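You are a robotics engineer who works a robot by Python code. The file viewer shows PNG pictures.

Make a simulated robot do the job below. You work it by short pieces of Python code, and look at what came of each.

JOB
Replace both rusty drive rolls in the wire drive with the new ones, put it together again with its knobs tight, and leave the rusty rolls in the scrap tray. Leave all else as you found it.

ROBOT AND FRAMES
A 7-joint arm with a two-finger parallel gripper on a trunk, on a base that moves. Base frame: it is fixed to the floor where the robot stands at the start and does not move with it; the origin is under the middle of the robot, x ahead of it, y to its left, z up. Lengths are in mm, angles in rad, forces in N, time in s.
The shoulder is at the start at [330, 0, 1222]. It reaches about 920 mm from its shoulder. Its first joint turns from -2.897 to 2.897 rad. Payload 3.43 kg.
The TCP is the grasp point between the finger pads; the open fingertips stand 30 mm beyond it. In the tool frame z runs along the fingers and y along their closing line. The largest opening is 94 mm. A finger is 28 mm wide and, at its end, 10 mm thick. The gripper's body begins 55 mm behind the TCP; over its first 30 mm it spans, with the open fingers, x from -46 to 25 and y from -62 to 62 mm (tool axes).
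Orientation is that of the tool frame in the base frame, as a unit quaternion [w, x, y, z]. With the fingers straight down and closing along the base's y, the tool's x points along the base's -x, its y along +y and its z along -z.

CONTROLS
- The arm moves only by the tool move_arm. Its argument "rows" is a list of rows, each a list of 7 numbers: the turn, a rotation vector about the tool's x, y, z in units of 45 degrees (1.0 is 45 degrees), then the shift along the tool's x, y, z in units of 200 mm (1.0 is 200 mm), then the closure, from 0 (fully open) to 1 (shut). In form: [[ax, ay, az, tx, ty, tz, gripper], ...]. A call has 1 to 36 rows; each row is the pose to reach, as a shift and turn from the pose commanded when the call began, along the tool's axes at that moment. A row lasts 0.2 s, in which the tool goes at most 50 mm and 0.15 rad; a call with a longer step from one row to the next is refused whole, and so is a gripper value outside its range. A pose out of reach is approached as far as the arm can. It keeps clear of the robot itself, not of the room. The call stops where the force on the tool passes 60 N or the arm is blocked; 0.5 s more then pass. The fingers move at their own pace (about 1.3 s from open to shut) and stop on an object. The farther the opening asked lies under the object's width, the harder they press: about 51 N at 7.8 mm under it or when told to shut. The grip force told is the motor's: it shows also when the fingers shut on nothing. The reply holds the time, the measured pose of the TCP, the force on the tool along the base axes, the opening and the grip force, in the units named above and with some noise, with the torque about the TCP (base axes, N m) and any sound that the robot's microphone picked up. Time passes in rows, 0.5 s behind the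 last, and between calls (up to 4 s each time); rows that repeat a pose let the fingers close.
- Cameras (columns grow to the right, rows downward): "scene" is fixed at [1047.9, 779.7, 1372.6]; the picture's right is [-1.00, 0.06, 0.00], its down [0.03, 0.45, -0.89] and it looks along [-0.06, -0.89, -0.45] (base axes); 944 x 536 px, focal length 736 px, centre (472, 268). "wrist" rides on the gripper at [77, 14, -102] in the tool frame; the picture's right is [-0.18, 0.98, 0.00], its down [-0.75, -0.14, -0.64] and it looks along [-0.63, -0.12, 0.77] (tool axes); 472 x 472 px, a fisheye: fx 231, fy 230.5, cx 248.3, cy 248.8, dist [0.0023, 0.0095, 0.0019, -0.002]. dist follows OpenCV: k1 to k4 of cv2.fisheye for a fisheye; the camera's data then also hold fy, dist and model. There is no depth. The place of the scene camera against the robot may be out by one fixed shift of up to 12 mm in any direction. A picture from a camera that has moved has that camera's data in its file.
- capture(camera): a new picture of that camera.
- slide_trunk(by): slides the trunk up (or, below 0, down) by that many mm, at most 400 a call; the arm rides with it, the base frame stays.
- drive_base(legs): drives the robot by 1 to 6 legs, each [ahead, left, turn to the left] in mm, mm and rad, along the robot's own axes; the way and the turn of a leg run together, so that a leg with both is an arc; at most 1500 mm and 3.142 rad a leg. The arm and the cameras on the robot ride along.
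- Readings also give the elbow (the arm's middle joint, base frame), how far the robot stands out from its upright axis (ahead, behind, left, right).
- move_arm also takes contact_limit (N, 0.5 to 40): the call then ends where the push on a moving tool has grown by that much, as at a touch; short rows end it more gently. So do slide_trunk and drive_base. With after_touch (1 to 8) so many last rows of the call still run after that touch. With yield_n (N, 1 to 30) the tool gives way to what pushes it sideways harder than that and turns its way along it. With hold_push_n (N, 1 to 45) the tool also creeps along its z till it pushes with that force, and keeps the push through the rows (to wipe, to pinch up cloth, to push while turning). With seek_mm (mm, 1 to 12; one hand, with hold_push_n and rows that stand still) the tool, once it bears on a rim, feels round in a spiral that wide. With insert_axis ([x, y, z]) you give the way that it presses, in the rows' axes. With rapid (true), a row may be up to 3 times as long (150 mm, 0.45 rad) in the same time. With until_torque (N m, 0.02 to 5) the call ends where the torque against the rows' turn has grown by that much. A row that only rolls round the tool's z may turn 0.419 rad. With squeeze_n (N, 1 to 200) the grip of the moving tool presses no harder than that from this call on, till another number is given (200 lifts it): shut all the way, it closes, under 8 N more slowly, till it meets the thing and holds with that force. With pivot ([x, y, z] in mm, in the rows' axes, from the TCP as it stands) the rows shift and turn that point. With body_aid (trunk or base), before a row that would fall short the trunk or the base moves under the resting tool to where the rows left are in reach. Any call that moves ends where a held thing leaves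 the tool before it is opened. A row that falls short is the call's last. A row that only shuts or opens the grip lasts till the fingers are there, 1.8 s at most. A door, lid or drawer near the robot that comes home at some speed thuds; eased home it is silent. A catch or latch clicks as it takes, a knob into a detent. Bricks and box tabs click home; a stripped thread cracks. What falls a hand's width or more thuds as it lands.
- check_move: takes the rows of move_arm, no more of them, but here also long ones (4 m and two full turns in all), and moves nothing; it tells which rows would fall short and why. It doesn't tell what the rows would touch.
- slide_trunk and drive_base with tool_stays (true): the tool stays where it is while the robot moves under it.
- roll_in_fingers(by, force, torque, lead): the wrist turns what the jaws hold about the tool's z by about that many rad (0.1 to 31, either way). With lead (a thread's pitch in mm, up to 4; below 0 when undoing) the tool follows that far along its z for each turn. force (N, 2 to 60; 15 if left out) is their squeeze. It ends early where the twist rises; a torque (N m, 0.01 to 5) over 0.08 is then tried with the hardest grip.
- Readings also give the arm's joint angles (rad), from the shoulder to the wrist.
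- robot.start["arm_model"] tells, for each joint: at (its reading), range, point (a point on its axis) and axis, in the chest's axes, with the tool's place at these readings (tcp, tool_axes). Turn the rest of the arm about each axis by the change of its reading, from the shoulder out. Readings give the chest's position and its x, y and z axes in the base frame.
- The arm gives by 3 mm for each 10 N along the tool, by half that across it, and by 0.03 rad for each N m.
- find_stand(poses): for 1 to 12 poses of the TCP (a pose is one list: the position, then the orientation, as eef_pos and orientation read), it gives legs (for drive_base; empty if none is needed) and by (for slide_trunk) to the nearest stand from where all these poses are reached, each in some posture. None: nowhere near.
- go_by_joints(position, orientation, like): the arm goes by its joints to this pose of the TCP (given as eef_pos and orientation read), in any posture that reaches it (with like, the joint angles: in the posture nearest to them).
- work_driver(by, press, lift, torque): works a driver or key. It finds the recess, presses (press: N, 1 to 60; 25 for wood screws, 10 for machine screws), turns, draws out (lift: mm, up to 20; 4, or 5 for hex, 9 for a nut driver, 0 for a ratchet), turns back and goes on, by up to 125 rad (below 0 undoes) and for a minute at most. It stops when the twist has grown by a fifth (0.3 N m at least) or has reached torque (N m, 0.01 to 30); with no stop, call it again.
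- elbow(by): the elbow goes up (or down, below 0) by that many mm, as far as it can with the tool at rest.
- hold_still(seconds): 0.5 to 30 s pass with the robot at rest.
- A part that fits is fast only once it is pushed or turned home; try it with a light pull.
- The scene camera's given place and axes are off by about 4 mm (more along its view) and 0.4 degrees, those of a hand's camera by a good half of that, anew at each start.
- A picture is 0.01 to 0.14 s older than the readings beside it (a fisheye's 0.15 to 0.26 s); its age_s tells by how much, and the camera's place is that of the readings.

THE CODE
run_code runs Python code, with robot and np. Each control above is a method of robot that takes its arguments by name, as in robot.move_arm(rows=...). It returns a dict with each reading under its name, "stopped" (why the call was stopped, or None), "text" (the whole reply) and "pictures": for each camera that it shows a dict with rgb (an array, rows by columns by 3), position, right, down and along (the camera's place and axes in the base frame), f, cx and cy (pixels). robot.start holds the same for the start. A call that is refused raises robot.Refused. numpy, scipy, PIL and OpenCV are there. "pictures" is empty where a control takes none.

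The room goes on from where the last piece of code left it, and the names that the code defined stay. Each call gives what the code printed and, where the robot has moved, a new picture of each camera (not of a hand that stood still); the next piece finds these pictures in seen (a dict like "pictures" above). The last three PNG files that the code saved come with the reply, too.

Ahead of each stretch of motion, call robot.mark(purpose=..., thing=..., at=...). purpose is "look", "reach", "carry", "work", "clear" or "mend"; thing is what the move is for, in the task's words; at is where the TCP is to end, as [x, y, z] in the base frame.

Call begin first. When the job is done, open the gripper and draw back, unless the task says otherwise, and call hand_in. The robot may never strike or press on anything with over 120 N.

Request:
begin()

```text
The code runs in /workdir/runs/start0.
clock: 0.0
eef_pos: [549.2, -344.5, 1238.2]
orientation: [0.0, 0.0, 1.0, 0.0]
ft_force: [0.4, -0.2, 0.8]
torque: [-0.01, 0.02, 0.0]
gripper_width: 93.9
finger_force: 0.1
joint angles: [0.077, 1.759, 1.007, 2.112, 1.093, 1.93, 0.808]
elbow: [687.7, -58.7, 1310.2]
trunk travel left (down, up): [-417.0, 193.0]
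robot x, y, heading: [0.0, -0.9, 0.001]
stands out: [763.0, 450.0, 290.0, 407.0]
chest position: [329.0, 0.1, 1221.6]
chest axes: [[1.0, 0.0, -0.0002], [0.0, 1.0, 0.0], [0.0002, 0.0, 1.0]]
at 0 s; pictures: scene, wrist
```

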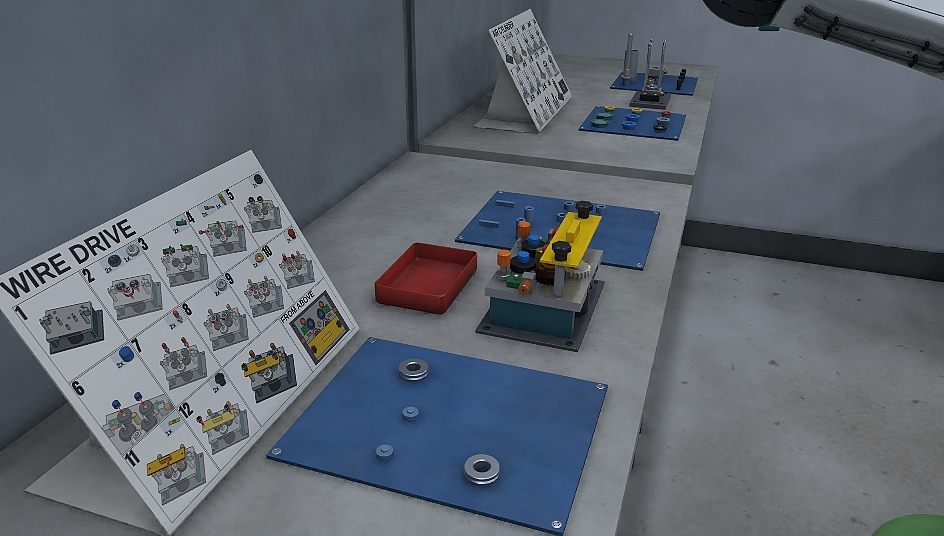

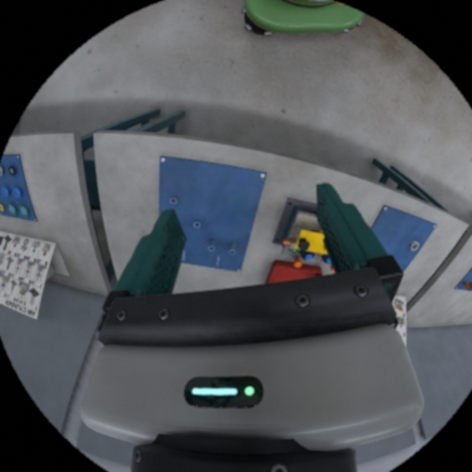

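```python
from PIL import Image
import os, json
print(os.getcwd(), os.listdir('.'))
S=robot.start
print(S.keys())
for k,v in S.items():
    if k not in('pictures','text'): print(k,v)
for c,p in S['pictures'].items():
    print(c,{k:v for k,v in p.items() if k!='rgb'})
def crop(img,box,scale,name):
    im=Image.fromarray(img).crop(box)
    im=im.resize((int(im.width*scale),int(im.height*scale)),Image.LANCZOS); im.save(name)
sc=S['pictures']['scene']['rgb']
crop(sc,(0,140,370,536),3.6,'a.png')
crop(sc,(440,170,680,370),6,'b.png')
```

```text
/workdir/runs/start0 ['now.json', '.link', '.new', '.mark', '.shown', 'printed.txt', 'pics']
dict_keys(['stopped', 'text', 'clock', 'eef_pos', 'orientation', 'ft_force', 'torque', 'gripper_width', 'finger_force', 'joint angles', 'elbow', 'trunk travel left (down, up)', 'robot x, y, heading', 'stands out', 'chest position', 'chest axes', 'pictures', 'arm_model'])
stopped None
clock 0.0
eef_pos [549.2, -344.5, 1238.2]
orientation [0.0, 0.0, 1.0, 0.0]
ft_force [0.4, -0.2, 0.8]
torque [-0.01, 0.02, 0.0]
gripper_width 93.9
finger_force 0.1
joint angles [0.077, 1.759, 1.007, 2.112, 1.093, 1.93, 0.808]
elbow [687.7, -58.7, 1310.2]
trunk travel left (down, up) [-417.0, 193.0]
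robot x, y, heading [0.0, -0.9, 0.001]
stands out [763.0, 450.0, 290.0, 407.0]
chest position [329.0, 0.1, 1221.6]
chest axes [[1.0, 0.0, -0.0002], [0.0, 1.0, 0.0], [0.0002, 0.0, 1.0]]
arm_model {'at': [0.07697, 1.75912, 1.0074, 2.11237, 1.09258, 1.93086, 0.80861], 'range': [[-2.86234, 2.86234], [-1.15192, 2.16421], [-2.56563, 2.56563], [0.03491, 2.56563], [-2.86234, 2.86234], [-2.00713, 2.00713], [-3.00197, 3.00197]], 'point': [[-0.3, 0.0, 100.3], [-0.2, 0.0, 0.3], [108.8, -8.4, 21.1], [356.9, -59.3, 89.5], [317.2, -149.2, 142.8], [219.4, -345.2, 221.8], [219.4, -345.2, 151.8]], 'axis': [[0.0002, 0.0, -1.0], [-0.077, -0.997, 0.0], [0.9794, -0.0756, 0.1875], [0.1169, -0.5448, -0.8304], [-0.6462, -0.6767, 0.3529], [0.7234, -0.6905, 0.0006], [0.0, -0.0009, -1.0]], 'slides': [False, False, False, False, False, False, False], 'tcp': [219.4, -345.4, 16.8], 'tool_axes': [[-1.0, 0.0, 0.0], [0.0, 1.0, -0.0009], [0.0, -0.0009, -1.0]]}
scene {'position': array([1047.9,  779.7, 1372.6]), 'right': array([-0.998 ,  0.0632,  0.    ]), 'down': array([ 0.0286,  0.4513, -0.8919]), 'along': array([-0.0564, -0.8901, -0.4522]), 'f': 736.3, 'cx': 472.0, 'cy': 268.0, 'age_s': 0.029}
wrist {'position': array([ 472.2, -331.8, 1339. ]), 'right': array([ 0.1846,  0.9828, -0.0023]), 'down': array([ 0.754 , -0.1401,  0.6418]), 'along': array([ 0.6305, -0.1203, -0.7669]), 'f': 231.0, 'cx': 248.3, 'cy': 248.8, 'fy': 230.5, 'dist': array([ 0.0023,  0.0095,  0.0019, -0.002 ]), 'model': 'fisheye', 'age_s': 0.225}
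at 0 s; pictures: a.png, b.png
```

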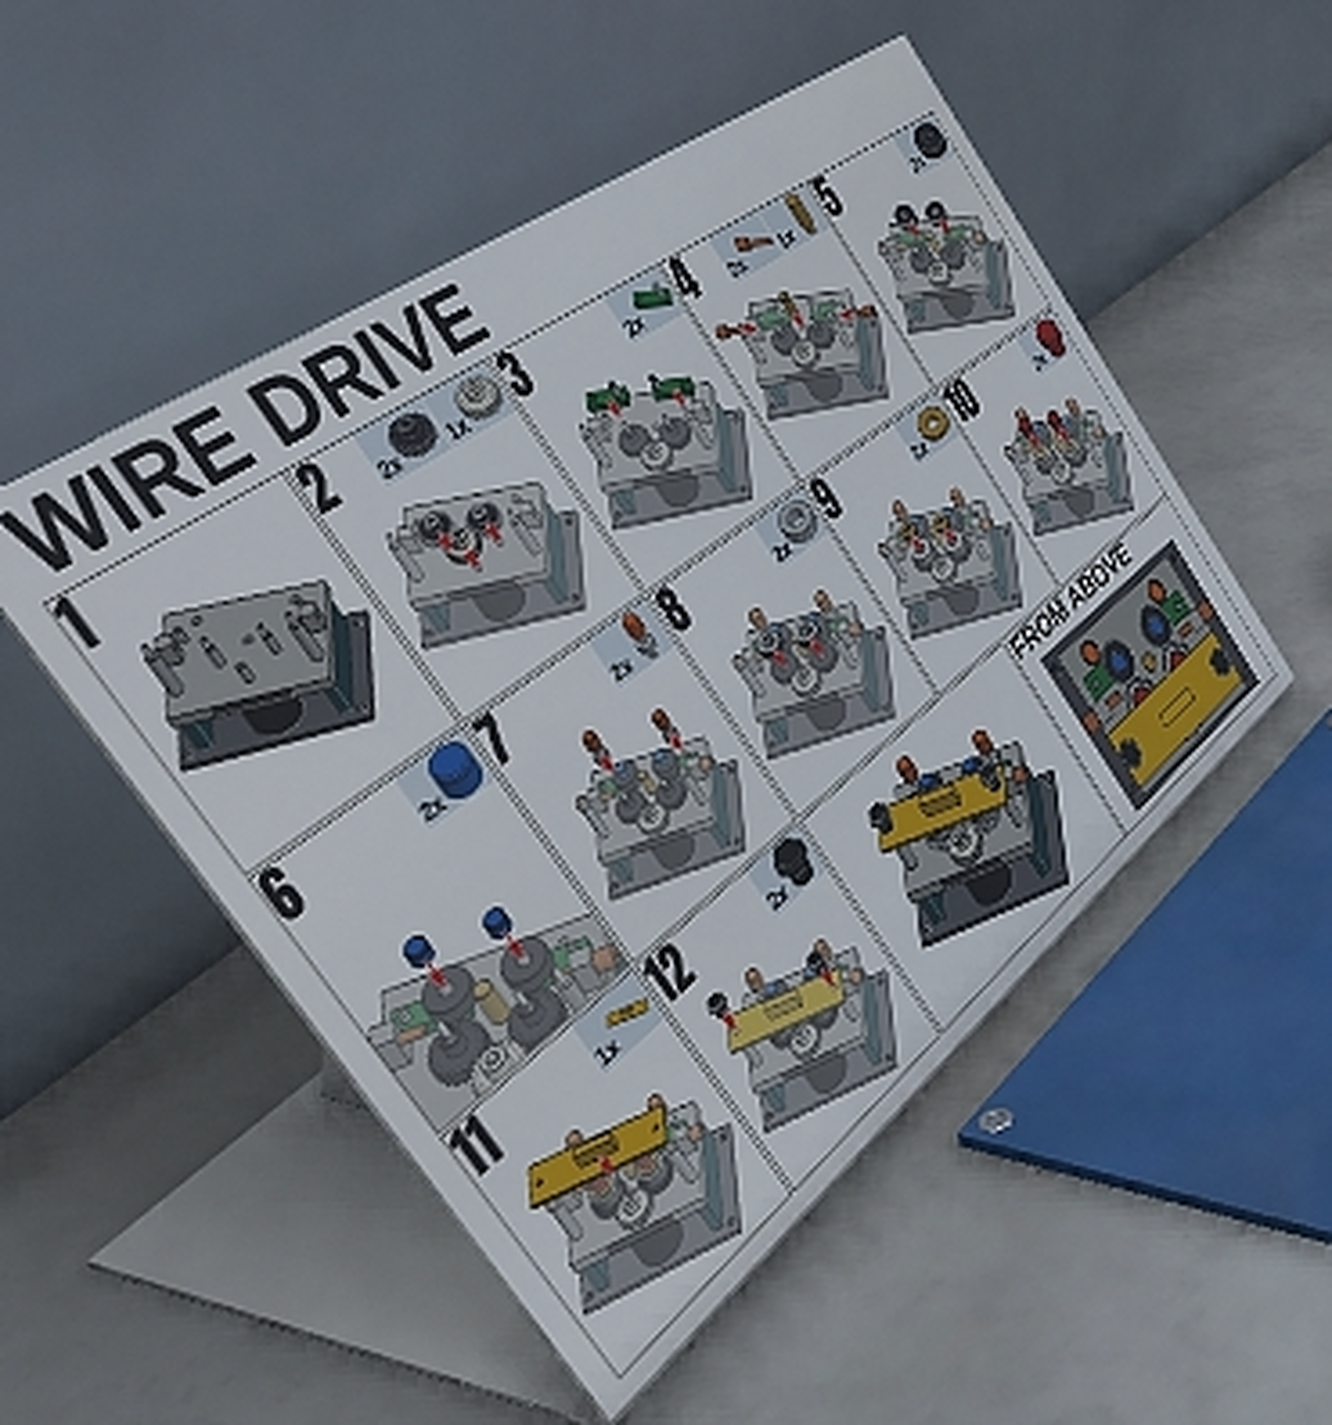

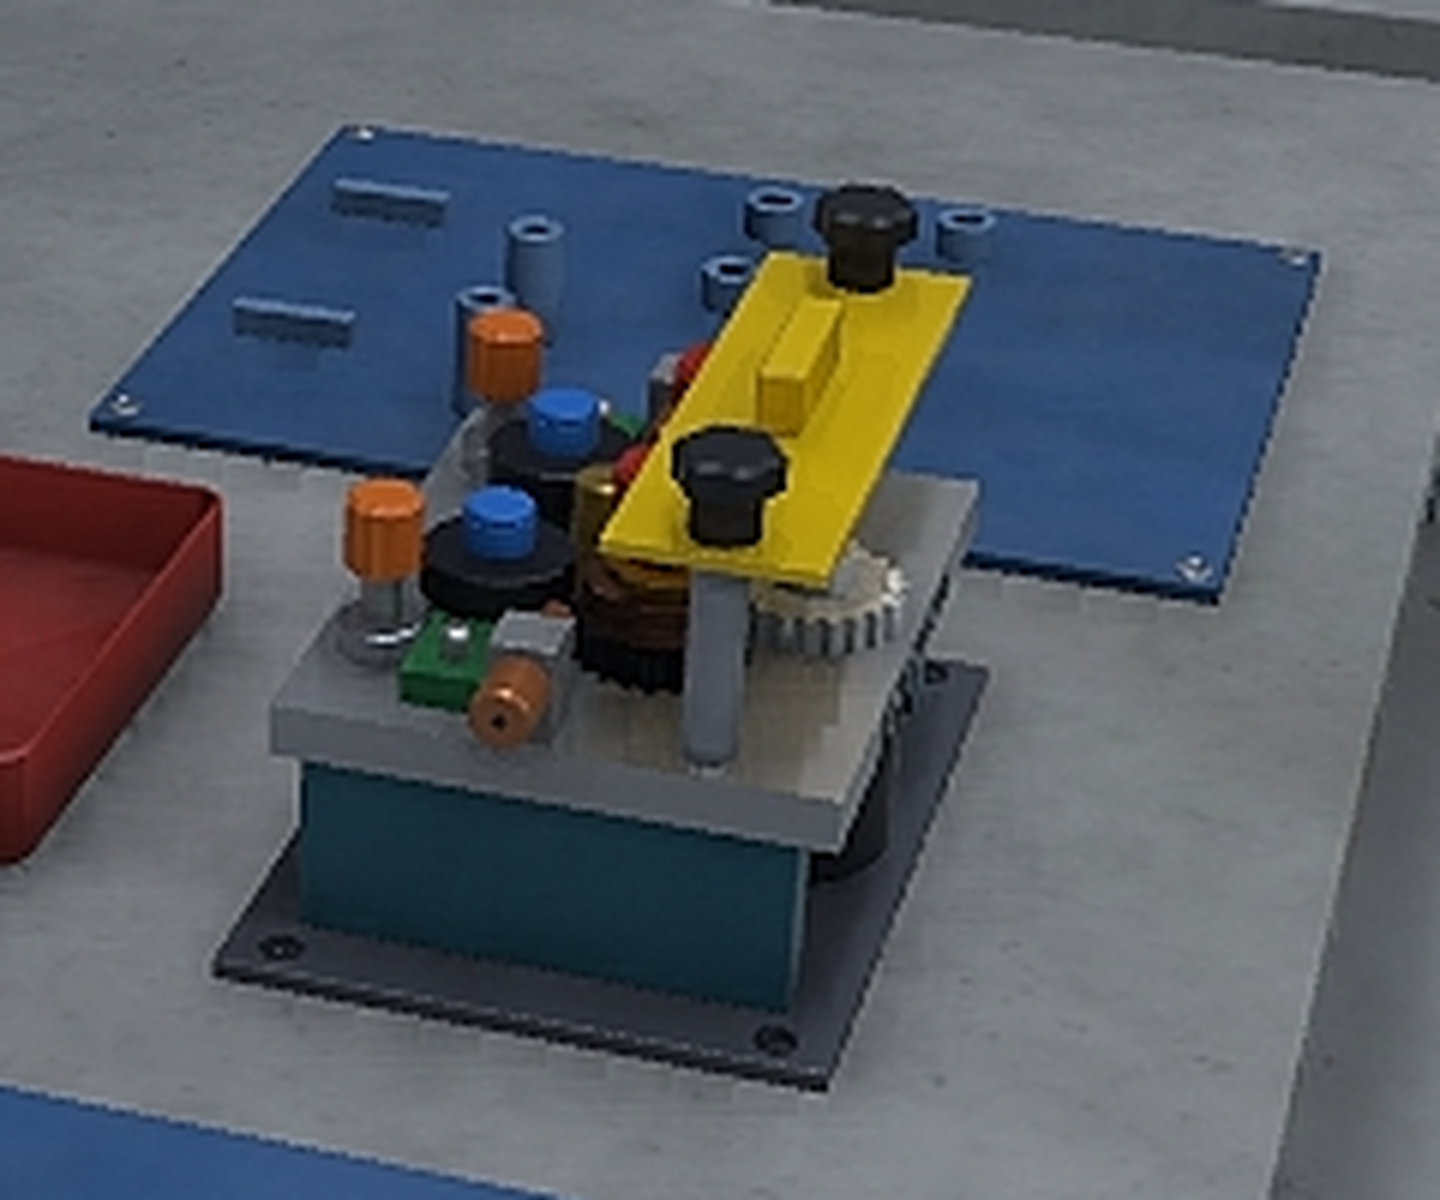

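```python
import cv2
def avgcap(cam,n=8):
    ims=[];p=None
    for i in range(n):
        r=robot.capture(camera=cam); p=r['pictures'][cam]; ims.append(p['rgb'].astype(np.float32))
    p=dict(p); p['rgb']=np.clip(np.mean(ims,0),0,255).astype(np.uint8); p['f32']=np.mean(ims,0)
    return p
P0=avgcap('scene',10); W0=avgcap('wrist',6)
print(np.abs(P0['rgb'].astype(int)-sc).mean())
src=np.float32([[-33,290],[251,150],[359,329],[170,534]])
H=cv2.getPerspectiveTransform(src,np.float32([[0,0],[1600,0],[1600,1200],[0,1200]]))
out=cv2.warpPerspective(P0['rgb'],H,(1600,1200),flags=cv2.INTER_LANCZOS4)
out=np.clip(out.astype(float)*1.4,0,255).astype(np.uint8)
Image.fromarray(out).save('a.png')
def crop(img,box,scale,name,gain=1.0,gamma=1.0):
    im=np.clip(255*(np.clip(img.astype(float)*gain/255,0,1))**gamma,0,255).astype(np.uint8)
    im=Image.fromarray(im).crop(box)
    im=im.resize((int(im.width*scale),int(im.height*scale)),Image.BICUBIC); im.save(name)
crop(P0['rgb'],(480,190,620,330),10,'b.png',1.2,0.7)
crop(W0['rgb'],(140,130,460,330),5,'c.png',1.2,0.8)
```

```text
0.7010544470444389
at 0 s; pictures: a.png, b.png, c.png
```

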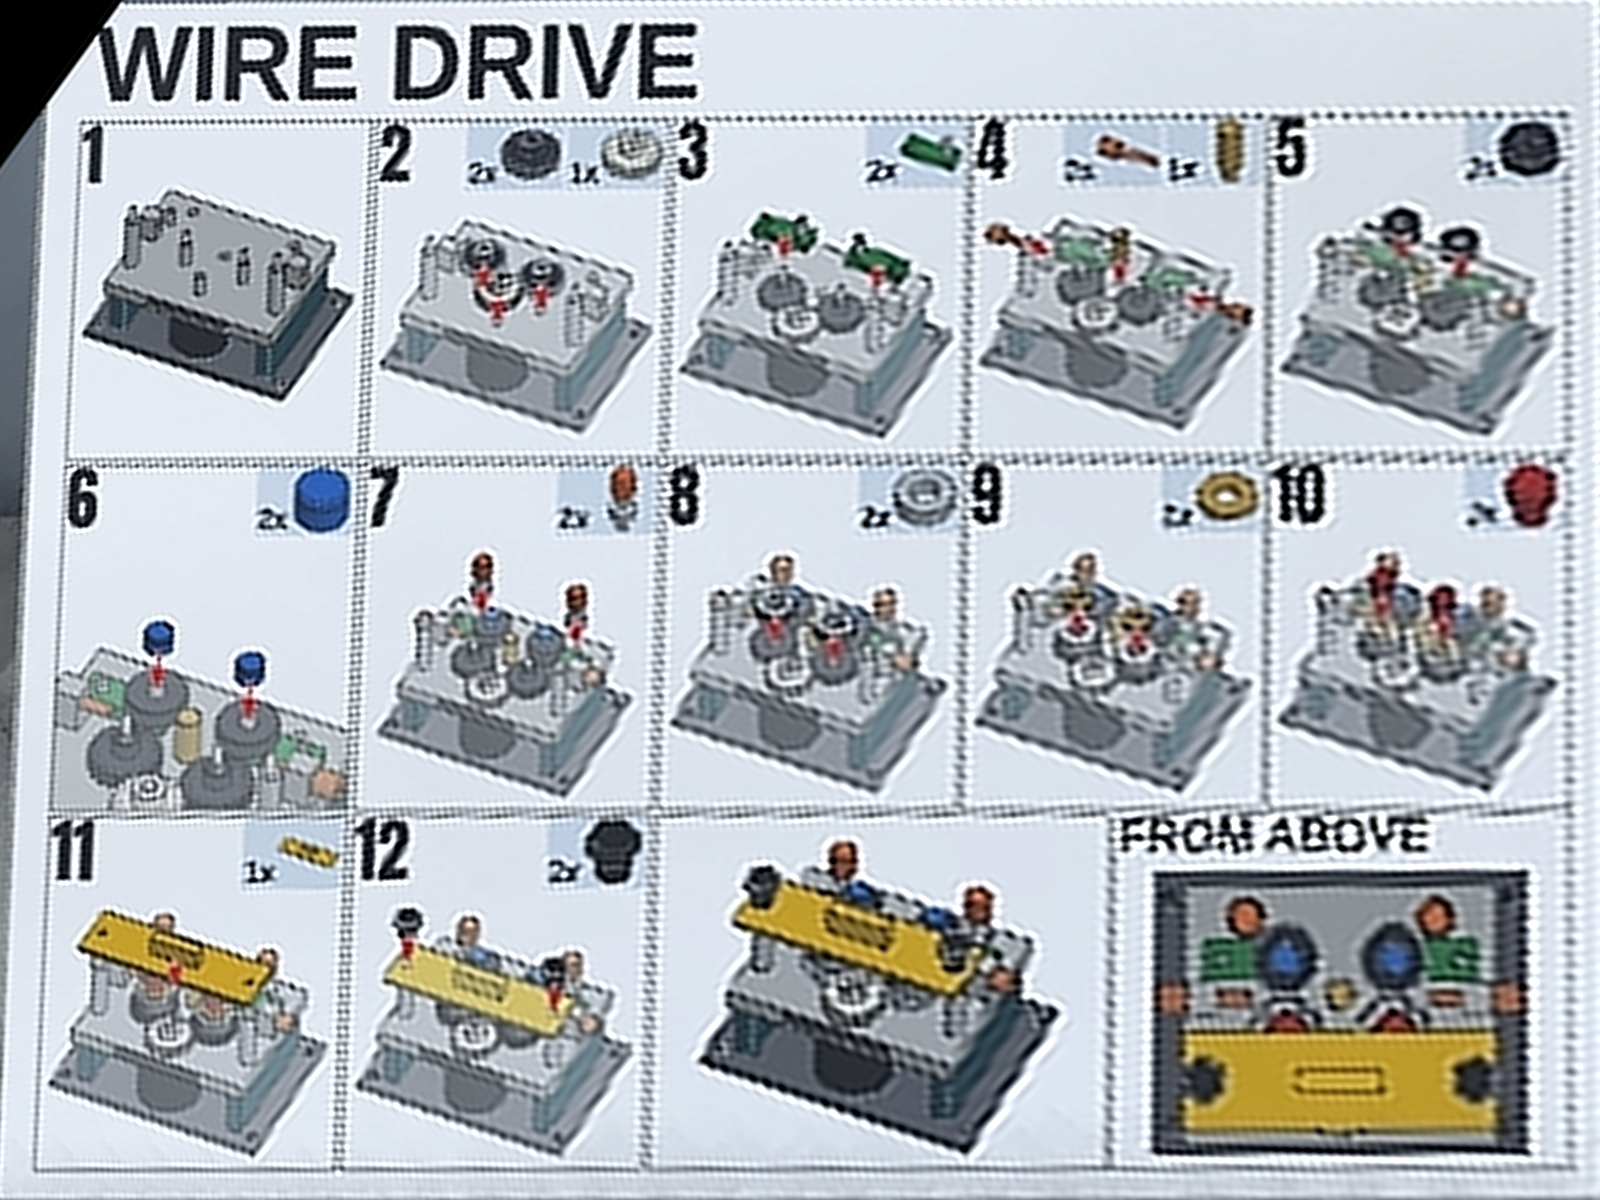

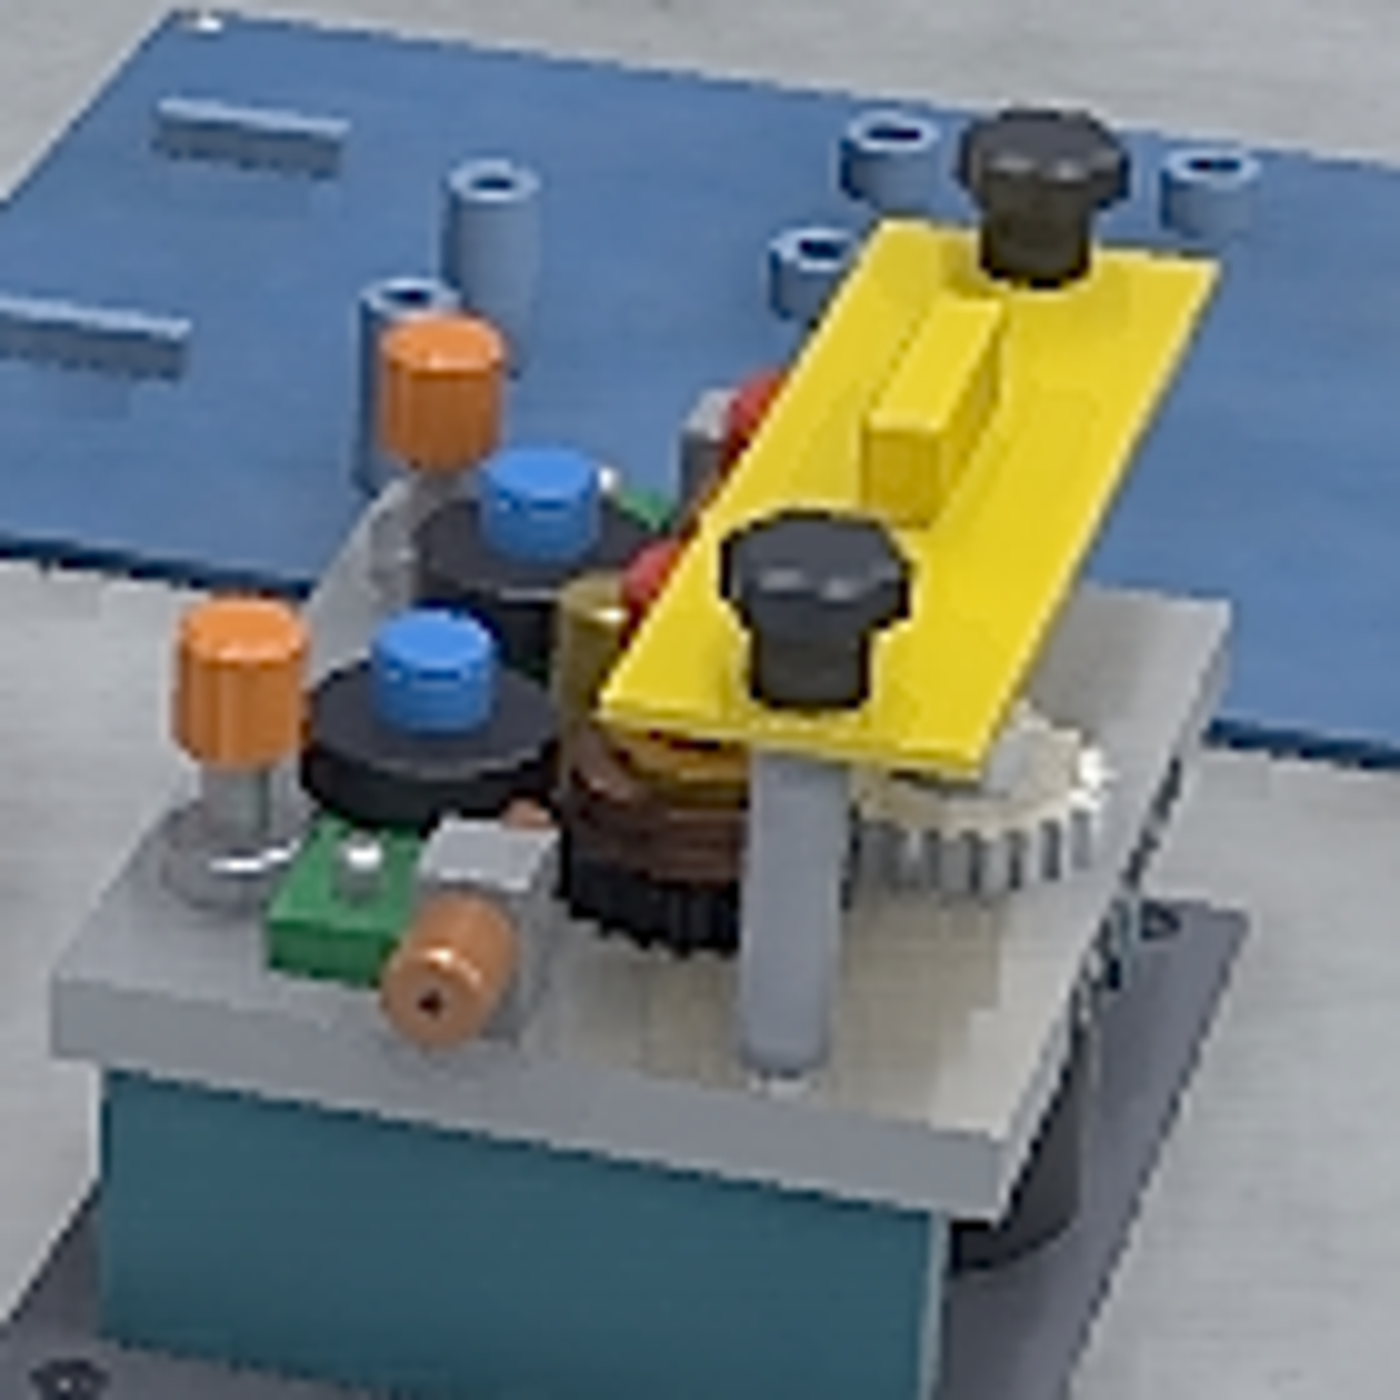

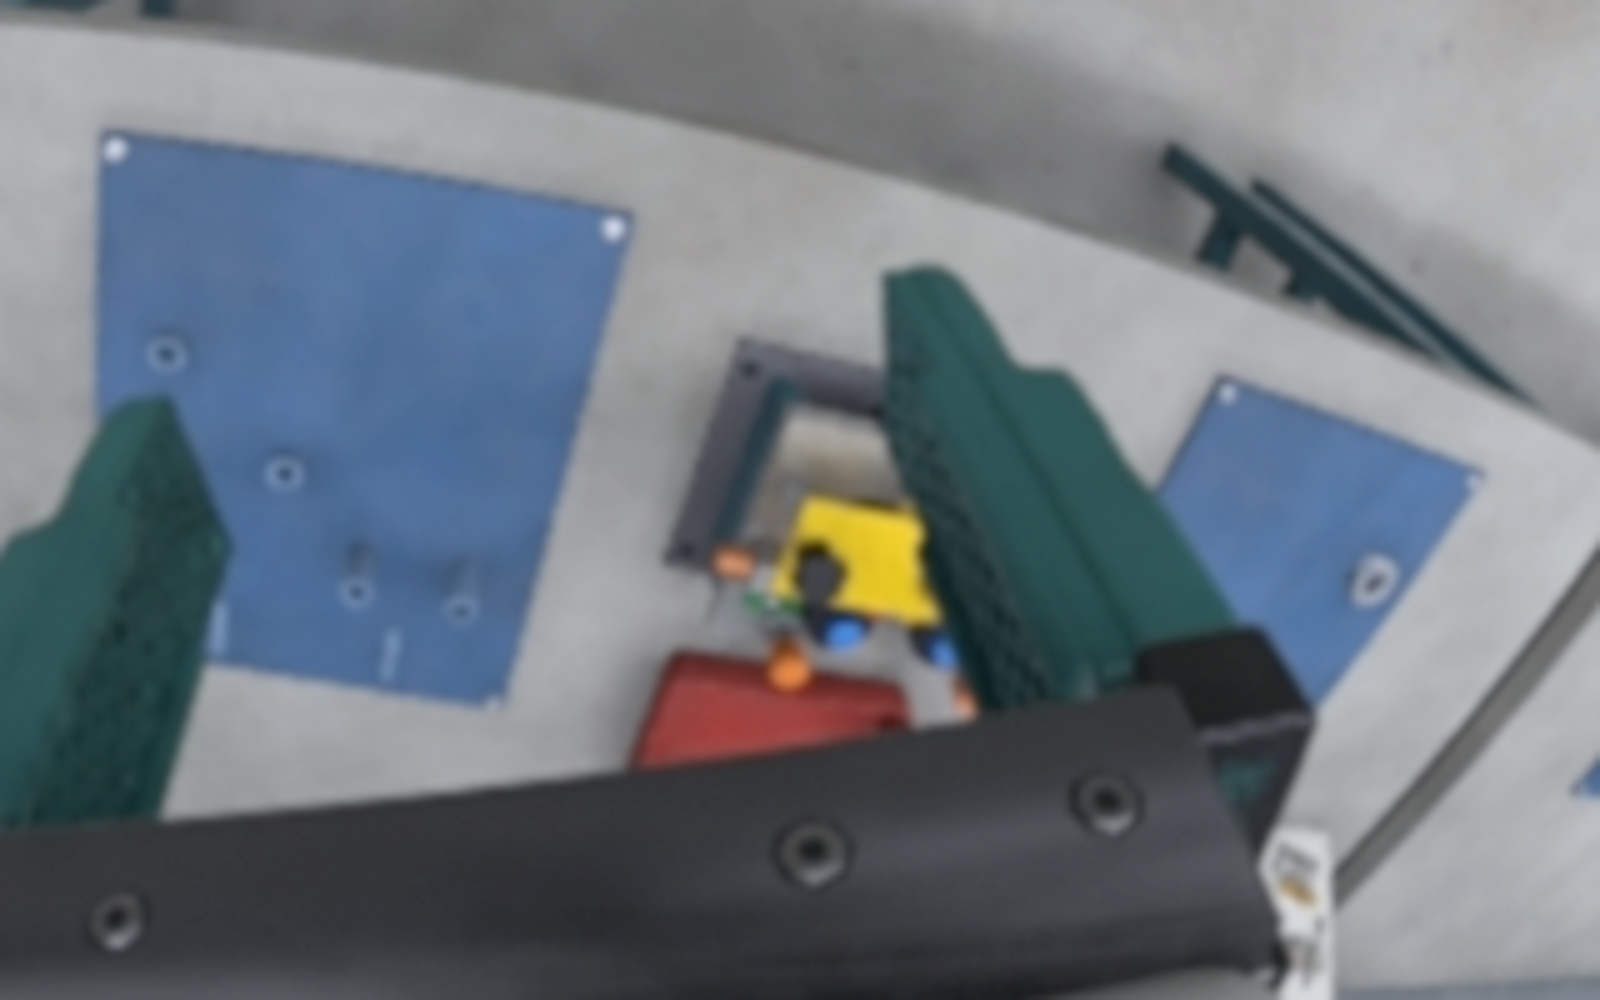

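```python
from scipy.spatial.transform import Rotation as Rot
from scipy.optimize import least_squares
np.set_printoptions(precision=2,suppress=True,linewidth=150)
def camR(p):
    M=np.array([p['right'],p['down'],p['along']],float).T
    u,s,vt=np.linalg.svd(M); return u@vt
def ray(p,uv):
    u,v=uv
    if p.get('model')=='fisheye':
        x=(u-p['cx'])/p['f']; y=(v-p['cy'])/p['fy']; td=np.hypot(x,y); k=p['dist']; t=td
        for i in range(20):
            t=td/(1+k[0]*t**2+k[1]*t**4+k[2]*t**6+k[3]*t**8)
        d=np.array([np.sin(t)*x/max(td,1e-9),np.sin(t)*y/max(td,1e-9),np.cos(t)])
    else:
        d=np.array([(u-p['cx'])/p['f'],(v-p['cy'])/p['f'],1.]); d/=np.linalg.norm(d)
    return np.array(p['position'],float),camR(p)@d
def proj(p,X):
    X=np.asarray(X,float); c=(X-np.array(p['position']))@camR(p)
    x,y,z=c[...,0],c[...,1],c[...,2]
    if p.get('model')=='fisheye':
        r=np.hypot(x,y); t=np.arctan2(r,z); k=p['dist']
        td=t*(1+k[0]*t**2+k[1]*t**4+k[2]*t**6+k[3]*t**8); r=np.maximum(r,1e-9)
        return np.stack([p['cx']+p['f']*td*x/r,p['cy']+p['fy']*td*y/r],-1)
    return np.stack([p['cx']+p['f']*x/z,p['cy']+p['f']*y/z],-1)
def onz(p,uv,z):
    o,d=ray(p,uv); return o+d*(z-o[2])/d[2]
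def tri(obs):
    A=np.zeros((3,3));b=np.zeros(3);rs=[ray(p,uv) for p,uv in obs]
    for o,d in rs:
        M=np.eye(3)-np.outer(d,d);A+=M;b+=M@o
    X=np.linalg.solve(A,b)
    return X,[round(float(np.linalg.norm(np.cross(X-o,d))),1) for o,d in rs]
pairs={'m1':((656.3,213),(163,159.8)),'m2':((639,264.8),(262.4,175.8)),'m3':((460.7,237.5),(239,270.6)),
'n1':((601,386),(385.4,208.2)),'n2':((556.5,524),(434.4,226.6)),
'knobR':((584.5,205),(304,245)),'orR':((524.3,224.5),(297.6,264)),'blueR':((534,237.5),(309,257)),'blueL':((523.5,254),(328,260.5)),
'sockA':((601,206.7),(173.2,200.8)),'sockB':((561.5,215),(196.8,224.6)),'tall1':((529.3,208.3),(211.4,248.4)),'tall2':((520.8,219.7),(232,251.8)),
'newroll':((481.7,464),(415,246.5))}
for k,(a,b) in pairs.items(): print(k,*tri([(P0,a),(W0,b)]))
crop(P0['rgb'],(350,330,620,536),5,'a.png',1.2,0.8)
```

```text
m1 [ 591.39 -569.77  800.55] [1.8, 1.8]
m2 [ 688.36 -338.15  802.03] [0.7, 0.7]
m3 [ 991.67 -460.96  808.17] [2.2, 2.2]
n1 [831.49  11.15 805.31] [0.5, 0.5]
n2 [928.46 241.58 807.44] [0.1, 0.1]
knobR [ 807.5  -268.79  944.37] [0.8, 0.8]
orR [ 898.79 -281.74  908.79] [1.3, 1.3]
blueR [ 887.55 -249.51  900.53] [1.3, 1.3]
blueL [ 911.14 -196.11  899.23] [2.0, 2.0]
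sockA [ 703.41 -577.21  814.18] [1.6, 1.6]
sockB [ 789.87 -537.66  814.67] [1.0, 1.0]
tall1 [ 858.2  -510.95  842.08] [1.7, 1.7]
tall2 [ 881.08 -456.4   842.33] [1.6, 1.6]
newroll [997.28 164.04 819.6 ] [1.3, 1.3]
at 0 s; pictures: a.png
```

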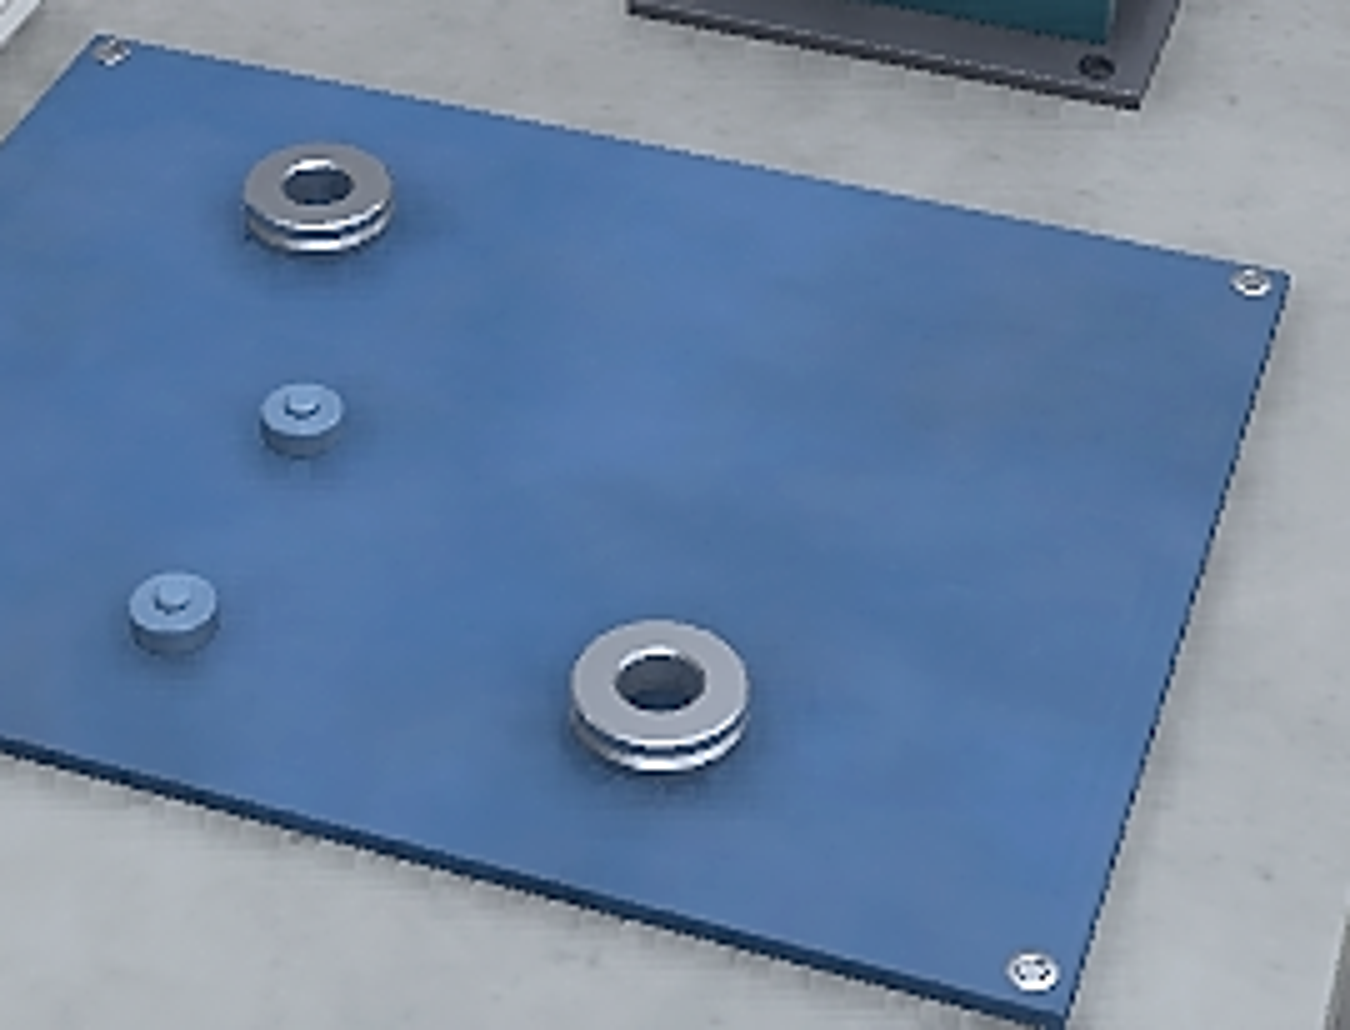

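```python
def cb(x,y): return (480+x/10,190+y/10)
for z in (915,920,925):
    C=[onz(P0,cb(*q),z) for q in [(885,220),(1220,262),(985,765),(600,703)]]
    print(z,np.array(C),[round(np.linalg.norm(C[i]-C[(i+1)%4]),1) for i in range(4)],[round(np.degrees(np.arctan2(*(C[(i+1)%4]-C[i])[[1,0]])),1) for i in range(4)])
for n,q,z in [('kR',(1045,140),944),('kL',(818,552),944),('kRbase',(1037,262),920),('kLbase',(810,682),920),('rail1a',(160,105),818),('rail1b',(348,125),818),('rail2b',(188,325),818),('s3',(890,135),815),('s1',(1212,167),815),('s2',(820,250),815),('t1',(492,183),842),('t2',(408,297),842)]:
    print(n,onz(P0,cb(*q),z))
def ca(x,y): return (350+x/5,330+y/5)
for n,q,z in [('roll1',(318,183),826),('roll2',(660,682),826),('peg1',(302,410),815),('peg2',(172,602),815)]:
    print(n,onz(P0,ca(*q),z))
for q in [(414,243),(476,251),(445,296),(376,284)]: print('tray',onz(P0,q,830))
for q in [(695,183),(620,530),(410,152)]: print('table',onz(P0,q,800))
for q in [(170,534),(359,329)]: print('board',onz(P0,q,800))
# top-down ortho projection
def ortho(p,z,c,size,res,name=None,ang=0,gain=1.2,gamma=0.8):
    n=int(size/res); a=(np.arange(n)-n/2+0.5)*res
    U=np.array([np.cos(ang),np.sin(ang),0]);V=np.array([-np.sin(ang),np.cos(ang),0])
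    X=np.array([c[0],c[1],z])-a[:,None,None]*U-a[None,:,None]*V
    uv=proj(p,X).astype(np.float32)-0.5
    im=cv2.remap(p['rgb'],uv[...,0],uv[...,1],cv2.INTER_CUBIC)
    im=(255*np.clip(im*gain/255,0,1)**gamma).astype(np.uint8)
    if name: Image.fromarray(im).save(name)
    return im
ortho(P0,804,(900,-180),1200,1,'a.png',-0.396);ortho(W0,804,(900,-180),1200,1,'b.png',-0.396)
```

```text
915 [[ 822.47 -310.99  915.  ]
 [ 772.26 -290.34  915.  ]
 [ 843.89 -116.31  915.  ]
 [ 894.1  -138.85  915.  ]] [np.float64(54.3), np.float64(188.2), np.float64(55.0), np.float64(186.5)] [np.float64(157.6), np.float64(67.6), np.float64(-24.2), np.float64(-112.6)]
920 [[ 824.93 -299.08  920.  ]
 [ 775.27 -278.65  920.  ]
 [ 846.12 -106.52  920.  ]
 [ 895.78 -128.81  920.  ]] [np.float64(53.7), np.float64(186.1), np.float64(54.4), np.float64(184.4)] [np.float64(157.6), np.float64(67.6), np.float64(-24.2), np.float64(-112.6)]
925 [[ 827.4  -287.16  925.  ]
 [ 778.28 -266.96  925.  ]
 [ 848.35  -96.73  925.  ]
 [ 897.46 -118.77  925.  ]] [np.float64(53.1), np.float64(184.1), np.float64(53.8), np.float64(182.4)] [np.float64(157.6), np.float64(67.6), np.float64(-24.2), np.float64(-112.6)]
kR [ 806.13 -272.33  944.  ]
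kL [ 867.22 -125.15  944.  ]
kRbase [ 804.09 -280.48  920.  ]
kLbase [ 865.56 -133.53  920.  ]
rail1a [ 910.86 -611.78  818.  ]
rail1b [ 873.96 -598.51  818.  ]
rail2b [ 915.95 -499.22  818.  ]
s3 [ 764.14 -593.63  815.  ]
s1 [ 702.85 -572.57  815.  ]
s2 [ 788.61 -535.06  815.  ]
t1 [ 857.62 -507.79  842.  ]
t2 [ 880.24 -454.19  842.  ]
roll1 [1073.33  -18.43  826.  ]
roll2 [998.78 173.81 826.  ]
peg1 [1077.     61.48  815.  ]
peg2 [1105.41  128.76  815.  ]
tray [1075.24 -391.11  830.  ]
tray [ 969.37 -351.97  830.  ]
tray [1027.03 -197.26  830.  ]
tray [1133.45 -242.65  830.  ]
table [ 454.48 -733.71  800.  ]
table [864.26 246.35 800.  ]
table [1090.42 -995.9   800.  ]
board [1316.51  222.93  800.  ]
board [1155.81 -158.96  800.  ]
at 0 s; pictures: a.png, b.png
```

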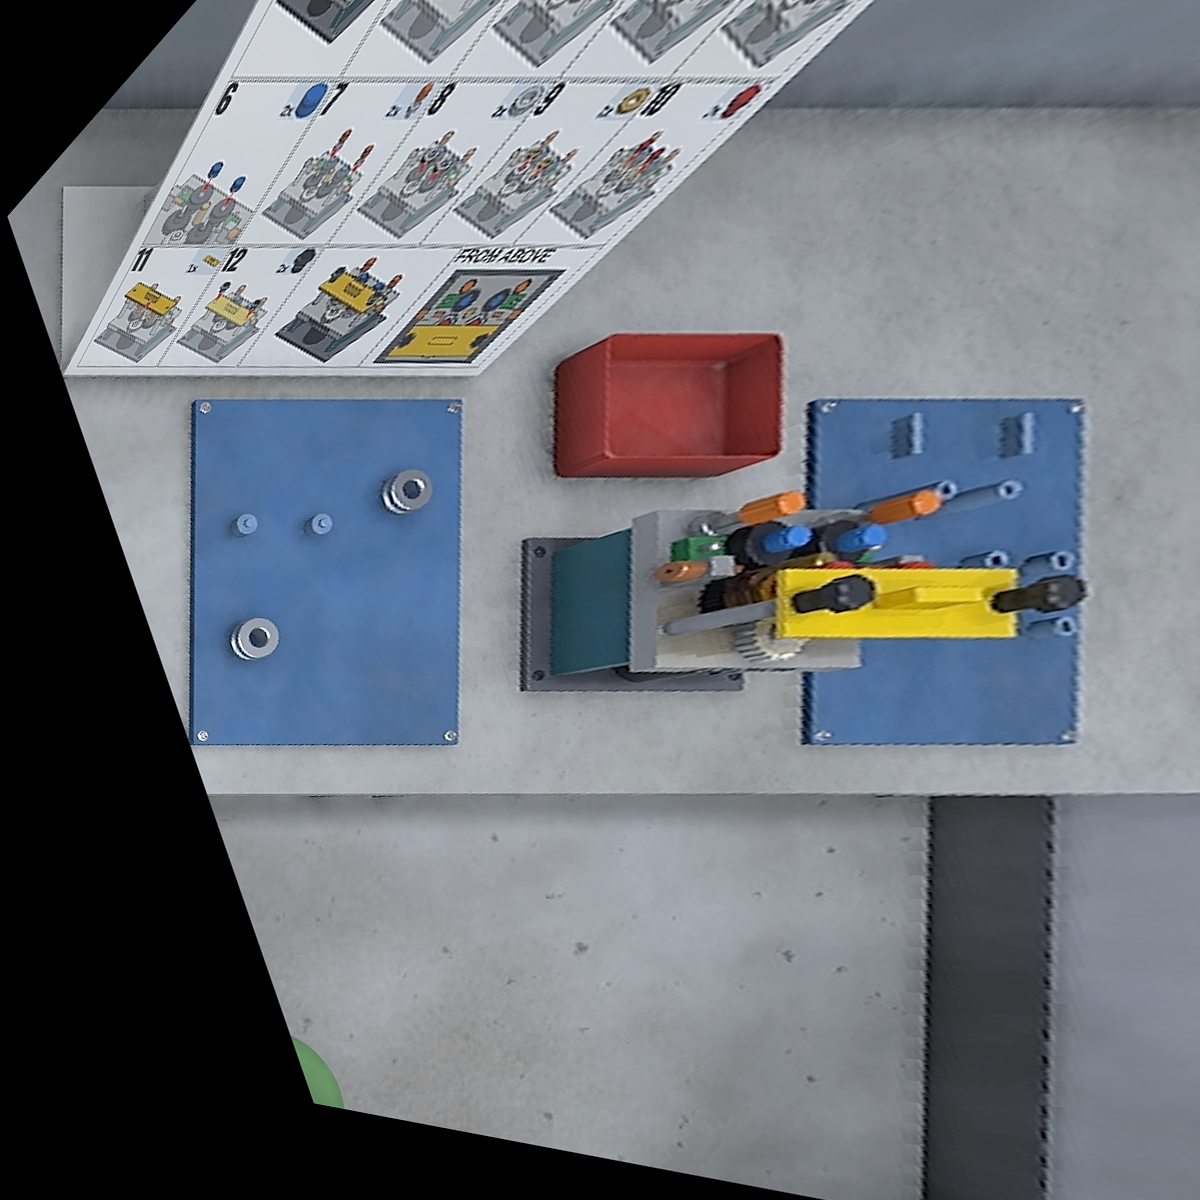

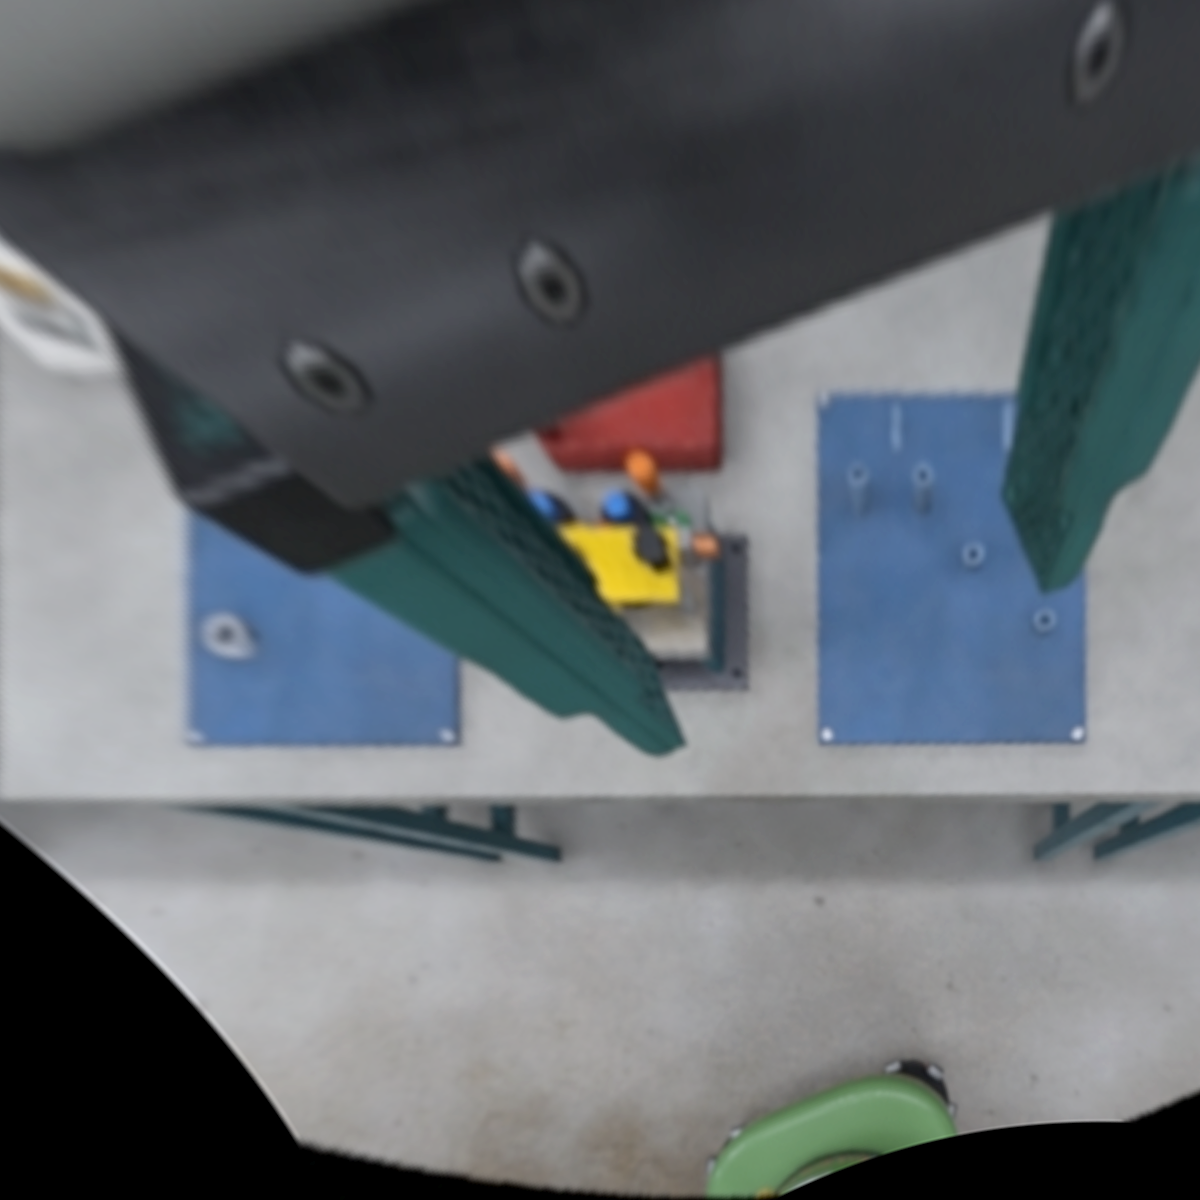

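```python
A0=-0.396
U=np.array([np.cos(A0),np.sin(A0),0]);V=np.array([-np.sin(A0),np.cos(A0),0]);Z=np.array([0,0,1.])
O=np.array([900.,-180,0])
def B(u,v,z): return O+u*U+v*V+z*Z
def toB(X): X=np.asarray(X,float); return np.stack([(X-O)@U,(X-O)@V,X[...,2]],-1)
def Rdown(yaw):  # yaw: turn about the vertical, relative to bench heading
    return Rot.from_euler('z',A0+yaw)*Rot.from_quat([0,1,0,0])
def q_wxyz(R): q=R.as_quat(); return [q[3],q[0],q[1],q[2]]
def R_of(q): return Rot.from_quat([q[1],q[2],q[3],q[0]])
pts={'kR':(807,-270,970),'kL':(868,-123,970),'s1':(703,-575,860),'s2':(790,-537,860),'s3':(764,-594,860),'t1':(858,-510,890),'t2':(881,-456,890),'rail':(915,-553,850),'roll1':(1073,-18,850),'roll2':(998,170,850),'peg1':(1077,61,850),'peg2':(1105,128,850),'tray':(1050,-295,850)}
for k,p in pts.items(): print(k,toB(p))
print(robot.find_stand(poses=[list(p)+q_wxyz(Rdown(0)) for k,p in pts.items() if k!='s3']))
for z in (100,200,300): print(onz(W0,(300,33),z),onz(W0,(250,25),z),onz(W0,(360,22),z))
AM=S['arm_model']
def fk(q):
    T=np.eye(4); pts=[]
    for i in range(7):
        a=np.array(AM['axis'][i]);a=a/np.linalg.norm(a);p=np.array(AM['point'][i])
        pts.append(T[:3,:3]@p+T[:3,3])
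        R=Rot.from_rotvec(a*(q[i]-AM['at'][i])).as_matrix()
        M=np.eye(4);M[:3,:3]=R;M[:3,3]=p-R@p;T=T@M
    return T[:3,:3]@np.array(AM['tcp'])+T[:3,3],T[:3,:3]@np.array(AM['tool_axes']).T,pts
rng=np.array(AM['range'])
def ik(p,R,q0,w=0.02):
    def f(q):
        a,b,_=fk(q); return np.r_[(a-p)/100,Rot.from_matrix(b@R.T).as_rotvec()*3,w*(q-q0)]
    s=least_squares(f,np.clip(q0,rng[:,0]+1e-3,rng[:,1]-1e-3),bounds=(rng[:,0],rng[:,1]))
    return s.x,np.linalg.norm(s.fun[:6])
for su,sz in ((-420,1222),(-380,1222)):
    sh=B(su,-50,sz); Rc=Rot.from_euler('z',A0).as_matrix()
    print(su,sz)
    q=np.array(AM['at'])
    for k,p in pts.items():
        qq,e=ik(Rc.T@(np.array(p)-sh),Rc.T@Rdown(0).as_matrix(),q)
        print(k,qq,round(e,3),toB(sh+Rc@fk(qq)[2][3]))
```

```text
kR [ -51.09 -118.91  970.  ]
kL [-51.51  40.25 970.  ]
s1 [ -29.39 -440.42  860.  ]
s2 [  36.22 -371.8   860.  ]
s3 [  34.22 -434.42  860.  ]
t1 [  88.54 -320.66  890.  ]
t2 [  88.93 -261.97  890.  ]
rail [ 157.72 -338.35  850.  ]
roll1 [ 97.12 216.19 850.  ]
roll2 [-44.59 360.72 850.  ]
peg1 [ 70.34 290.62 850.  ]
peg2 [ 70.33 363.24 850.  ]
tray [182.75 -48.24 850.  ]
{'stopped': None, 'text': 'legs: [[300.0, -75.0, 0.0]]\nby: 0.0', 'legs': [[300.0, -75.0, 0.0]], 'by': 0.0, 'pictures': {}}
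[215.34 -35.88 100.  ] [ 143.69 -264.92  100.  ] [147.58 289.79 100.  ]
[236.07 -59.77 200.  ] [ 170.21 -270.32  200.  ] [173.78 239.62 200.  ]
[256.8  -83.65 300.  ] [ 196.72 -275.72  300.  ] [199.98 189.45 300.  ]
-420 1222
kR [-0.88  1.43  1.67  2.43  1.74  1.62  1.59] 0.0 [-157.43  208.55 1166.49]
kL [-1.29  1.47  1.69  2.42  1.72  1.57  2.01] 0.0 [-283.72  294.5  1180.76]
s1 [0.04 1.32 1.75 1.68 1.85 1.43 1.37] 0.0 [ -64.98 -102.81 1122.17]
s2 [-0.11  1.33  1.76  1.65  1.83  1.41  1.56] 0.0 [ -59.63  -47.09 1127.55]
s3 [0.07 1.33 1.72 1.47 1.8  1.41 1.56] 0.0 [ -64.67 -110.61 1127.84]
t1 [-0.2   1.37  1.71  1.61  1.78  1.44  1.71] 0.0 [ -57.55  -12.72 1144.26]
t2 [-0.35  1.38  1.73  1.72  1.79  1.44  1.74] 0.0 [ -66.82   40.92 1145.78]
rail [-0.01  1.33  1.7   1.15  1.74  1.36  1.97] 0.001 [ -60.57  -82.53 1129.56]
roll1 [-1.12  1.41  1.85  1.53  1.73  1.29  2.69] 0.0 [-230.23  262.86 1151.21]
roll2 [-1.52  1.46  1.92  1.65  1.71  1.23  2.96] 0.001 [-366.1   315.17 1169.62]
peg1 [-1.22  1.4   1.83  1.45  1.71  1.29  2.86] 0.0 [-260.4  279.1 1150.3]
peg2 [-1.19  1.49  1.95  1.28  1.57  1.17  3.  ] 0.15 [-250.36  279.   1178.22]
tray [-0.61  1.36  1.78  1.42  1.75  1.34  2.29] 0.0 [-102.75  125.98 1137.08]
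-380 1222
kR [-0.91  1.42  1.69  2.56  1.75  1.63  1.49] 0.0 [-126.54  216.91 1163.72]
kL [-1.37  1.48  1.71  2.54  1.74  1.57  1.97] 0.001 [-271.99  304.65 1182.88]
s1 [0.04 1.3  1.77 1.8  1.88 1.44 1.26] 0.0 [ -25.89 -100.31 1117.77]
s2 [-0.14  1.33  1.79  1.79  1.86  1.42  1.44] 0.0 [ -20.66  -37.55 1124.46]
s3 [0.04 1.32 1.74 1.62 1.83 1.42 1.44] 0.0 [ -24.01 -100.32 1124.34]
t1 [-0.25  1.37  1.73  1.77  1.8   1.45  1.59] 0.0 [ -19.99    2.74 1141.92]
t2 [-0.4   1.38  1.76  1.87  1.81  1.45  1.63] 0.0 [ -31.58   56.75 1144.41]
rail [-0.1   1.33  1.73  1.38  1.78  1.37  1.82] 0.0 [ -19.53  -52.23 1127.93]
roll1 [-1.23  1.44  1.9   1.7   1.75  1.26  2.62] 0.0 [-223.35  282.84 1161.9 ]
roll2 [-1.61  1.5   1.98  1.77  1.73  1.19  2.94] 0.001 [-361.84  320.33 1182.65]
peg1 [-1.33  1.44  1.89  1.61  1.73  1.26  2.81] 0.0 [-257.29  296.63 1160.86]
peg2 [-1.29  1.51  1.98  1.4   1.57  1.16  3.  ] 0.051 [-243.85  295.11 1185.68]
tray [-0.7   1.38  1.83  1.62  1.78  1.33  2.17] 0.0 [ -80.34  156.34 1141.58]
at 0 s; pictures: scene, wrist
```

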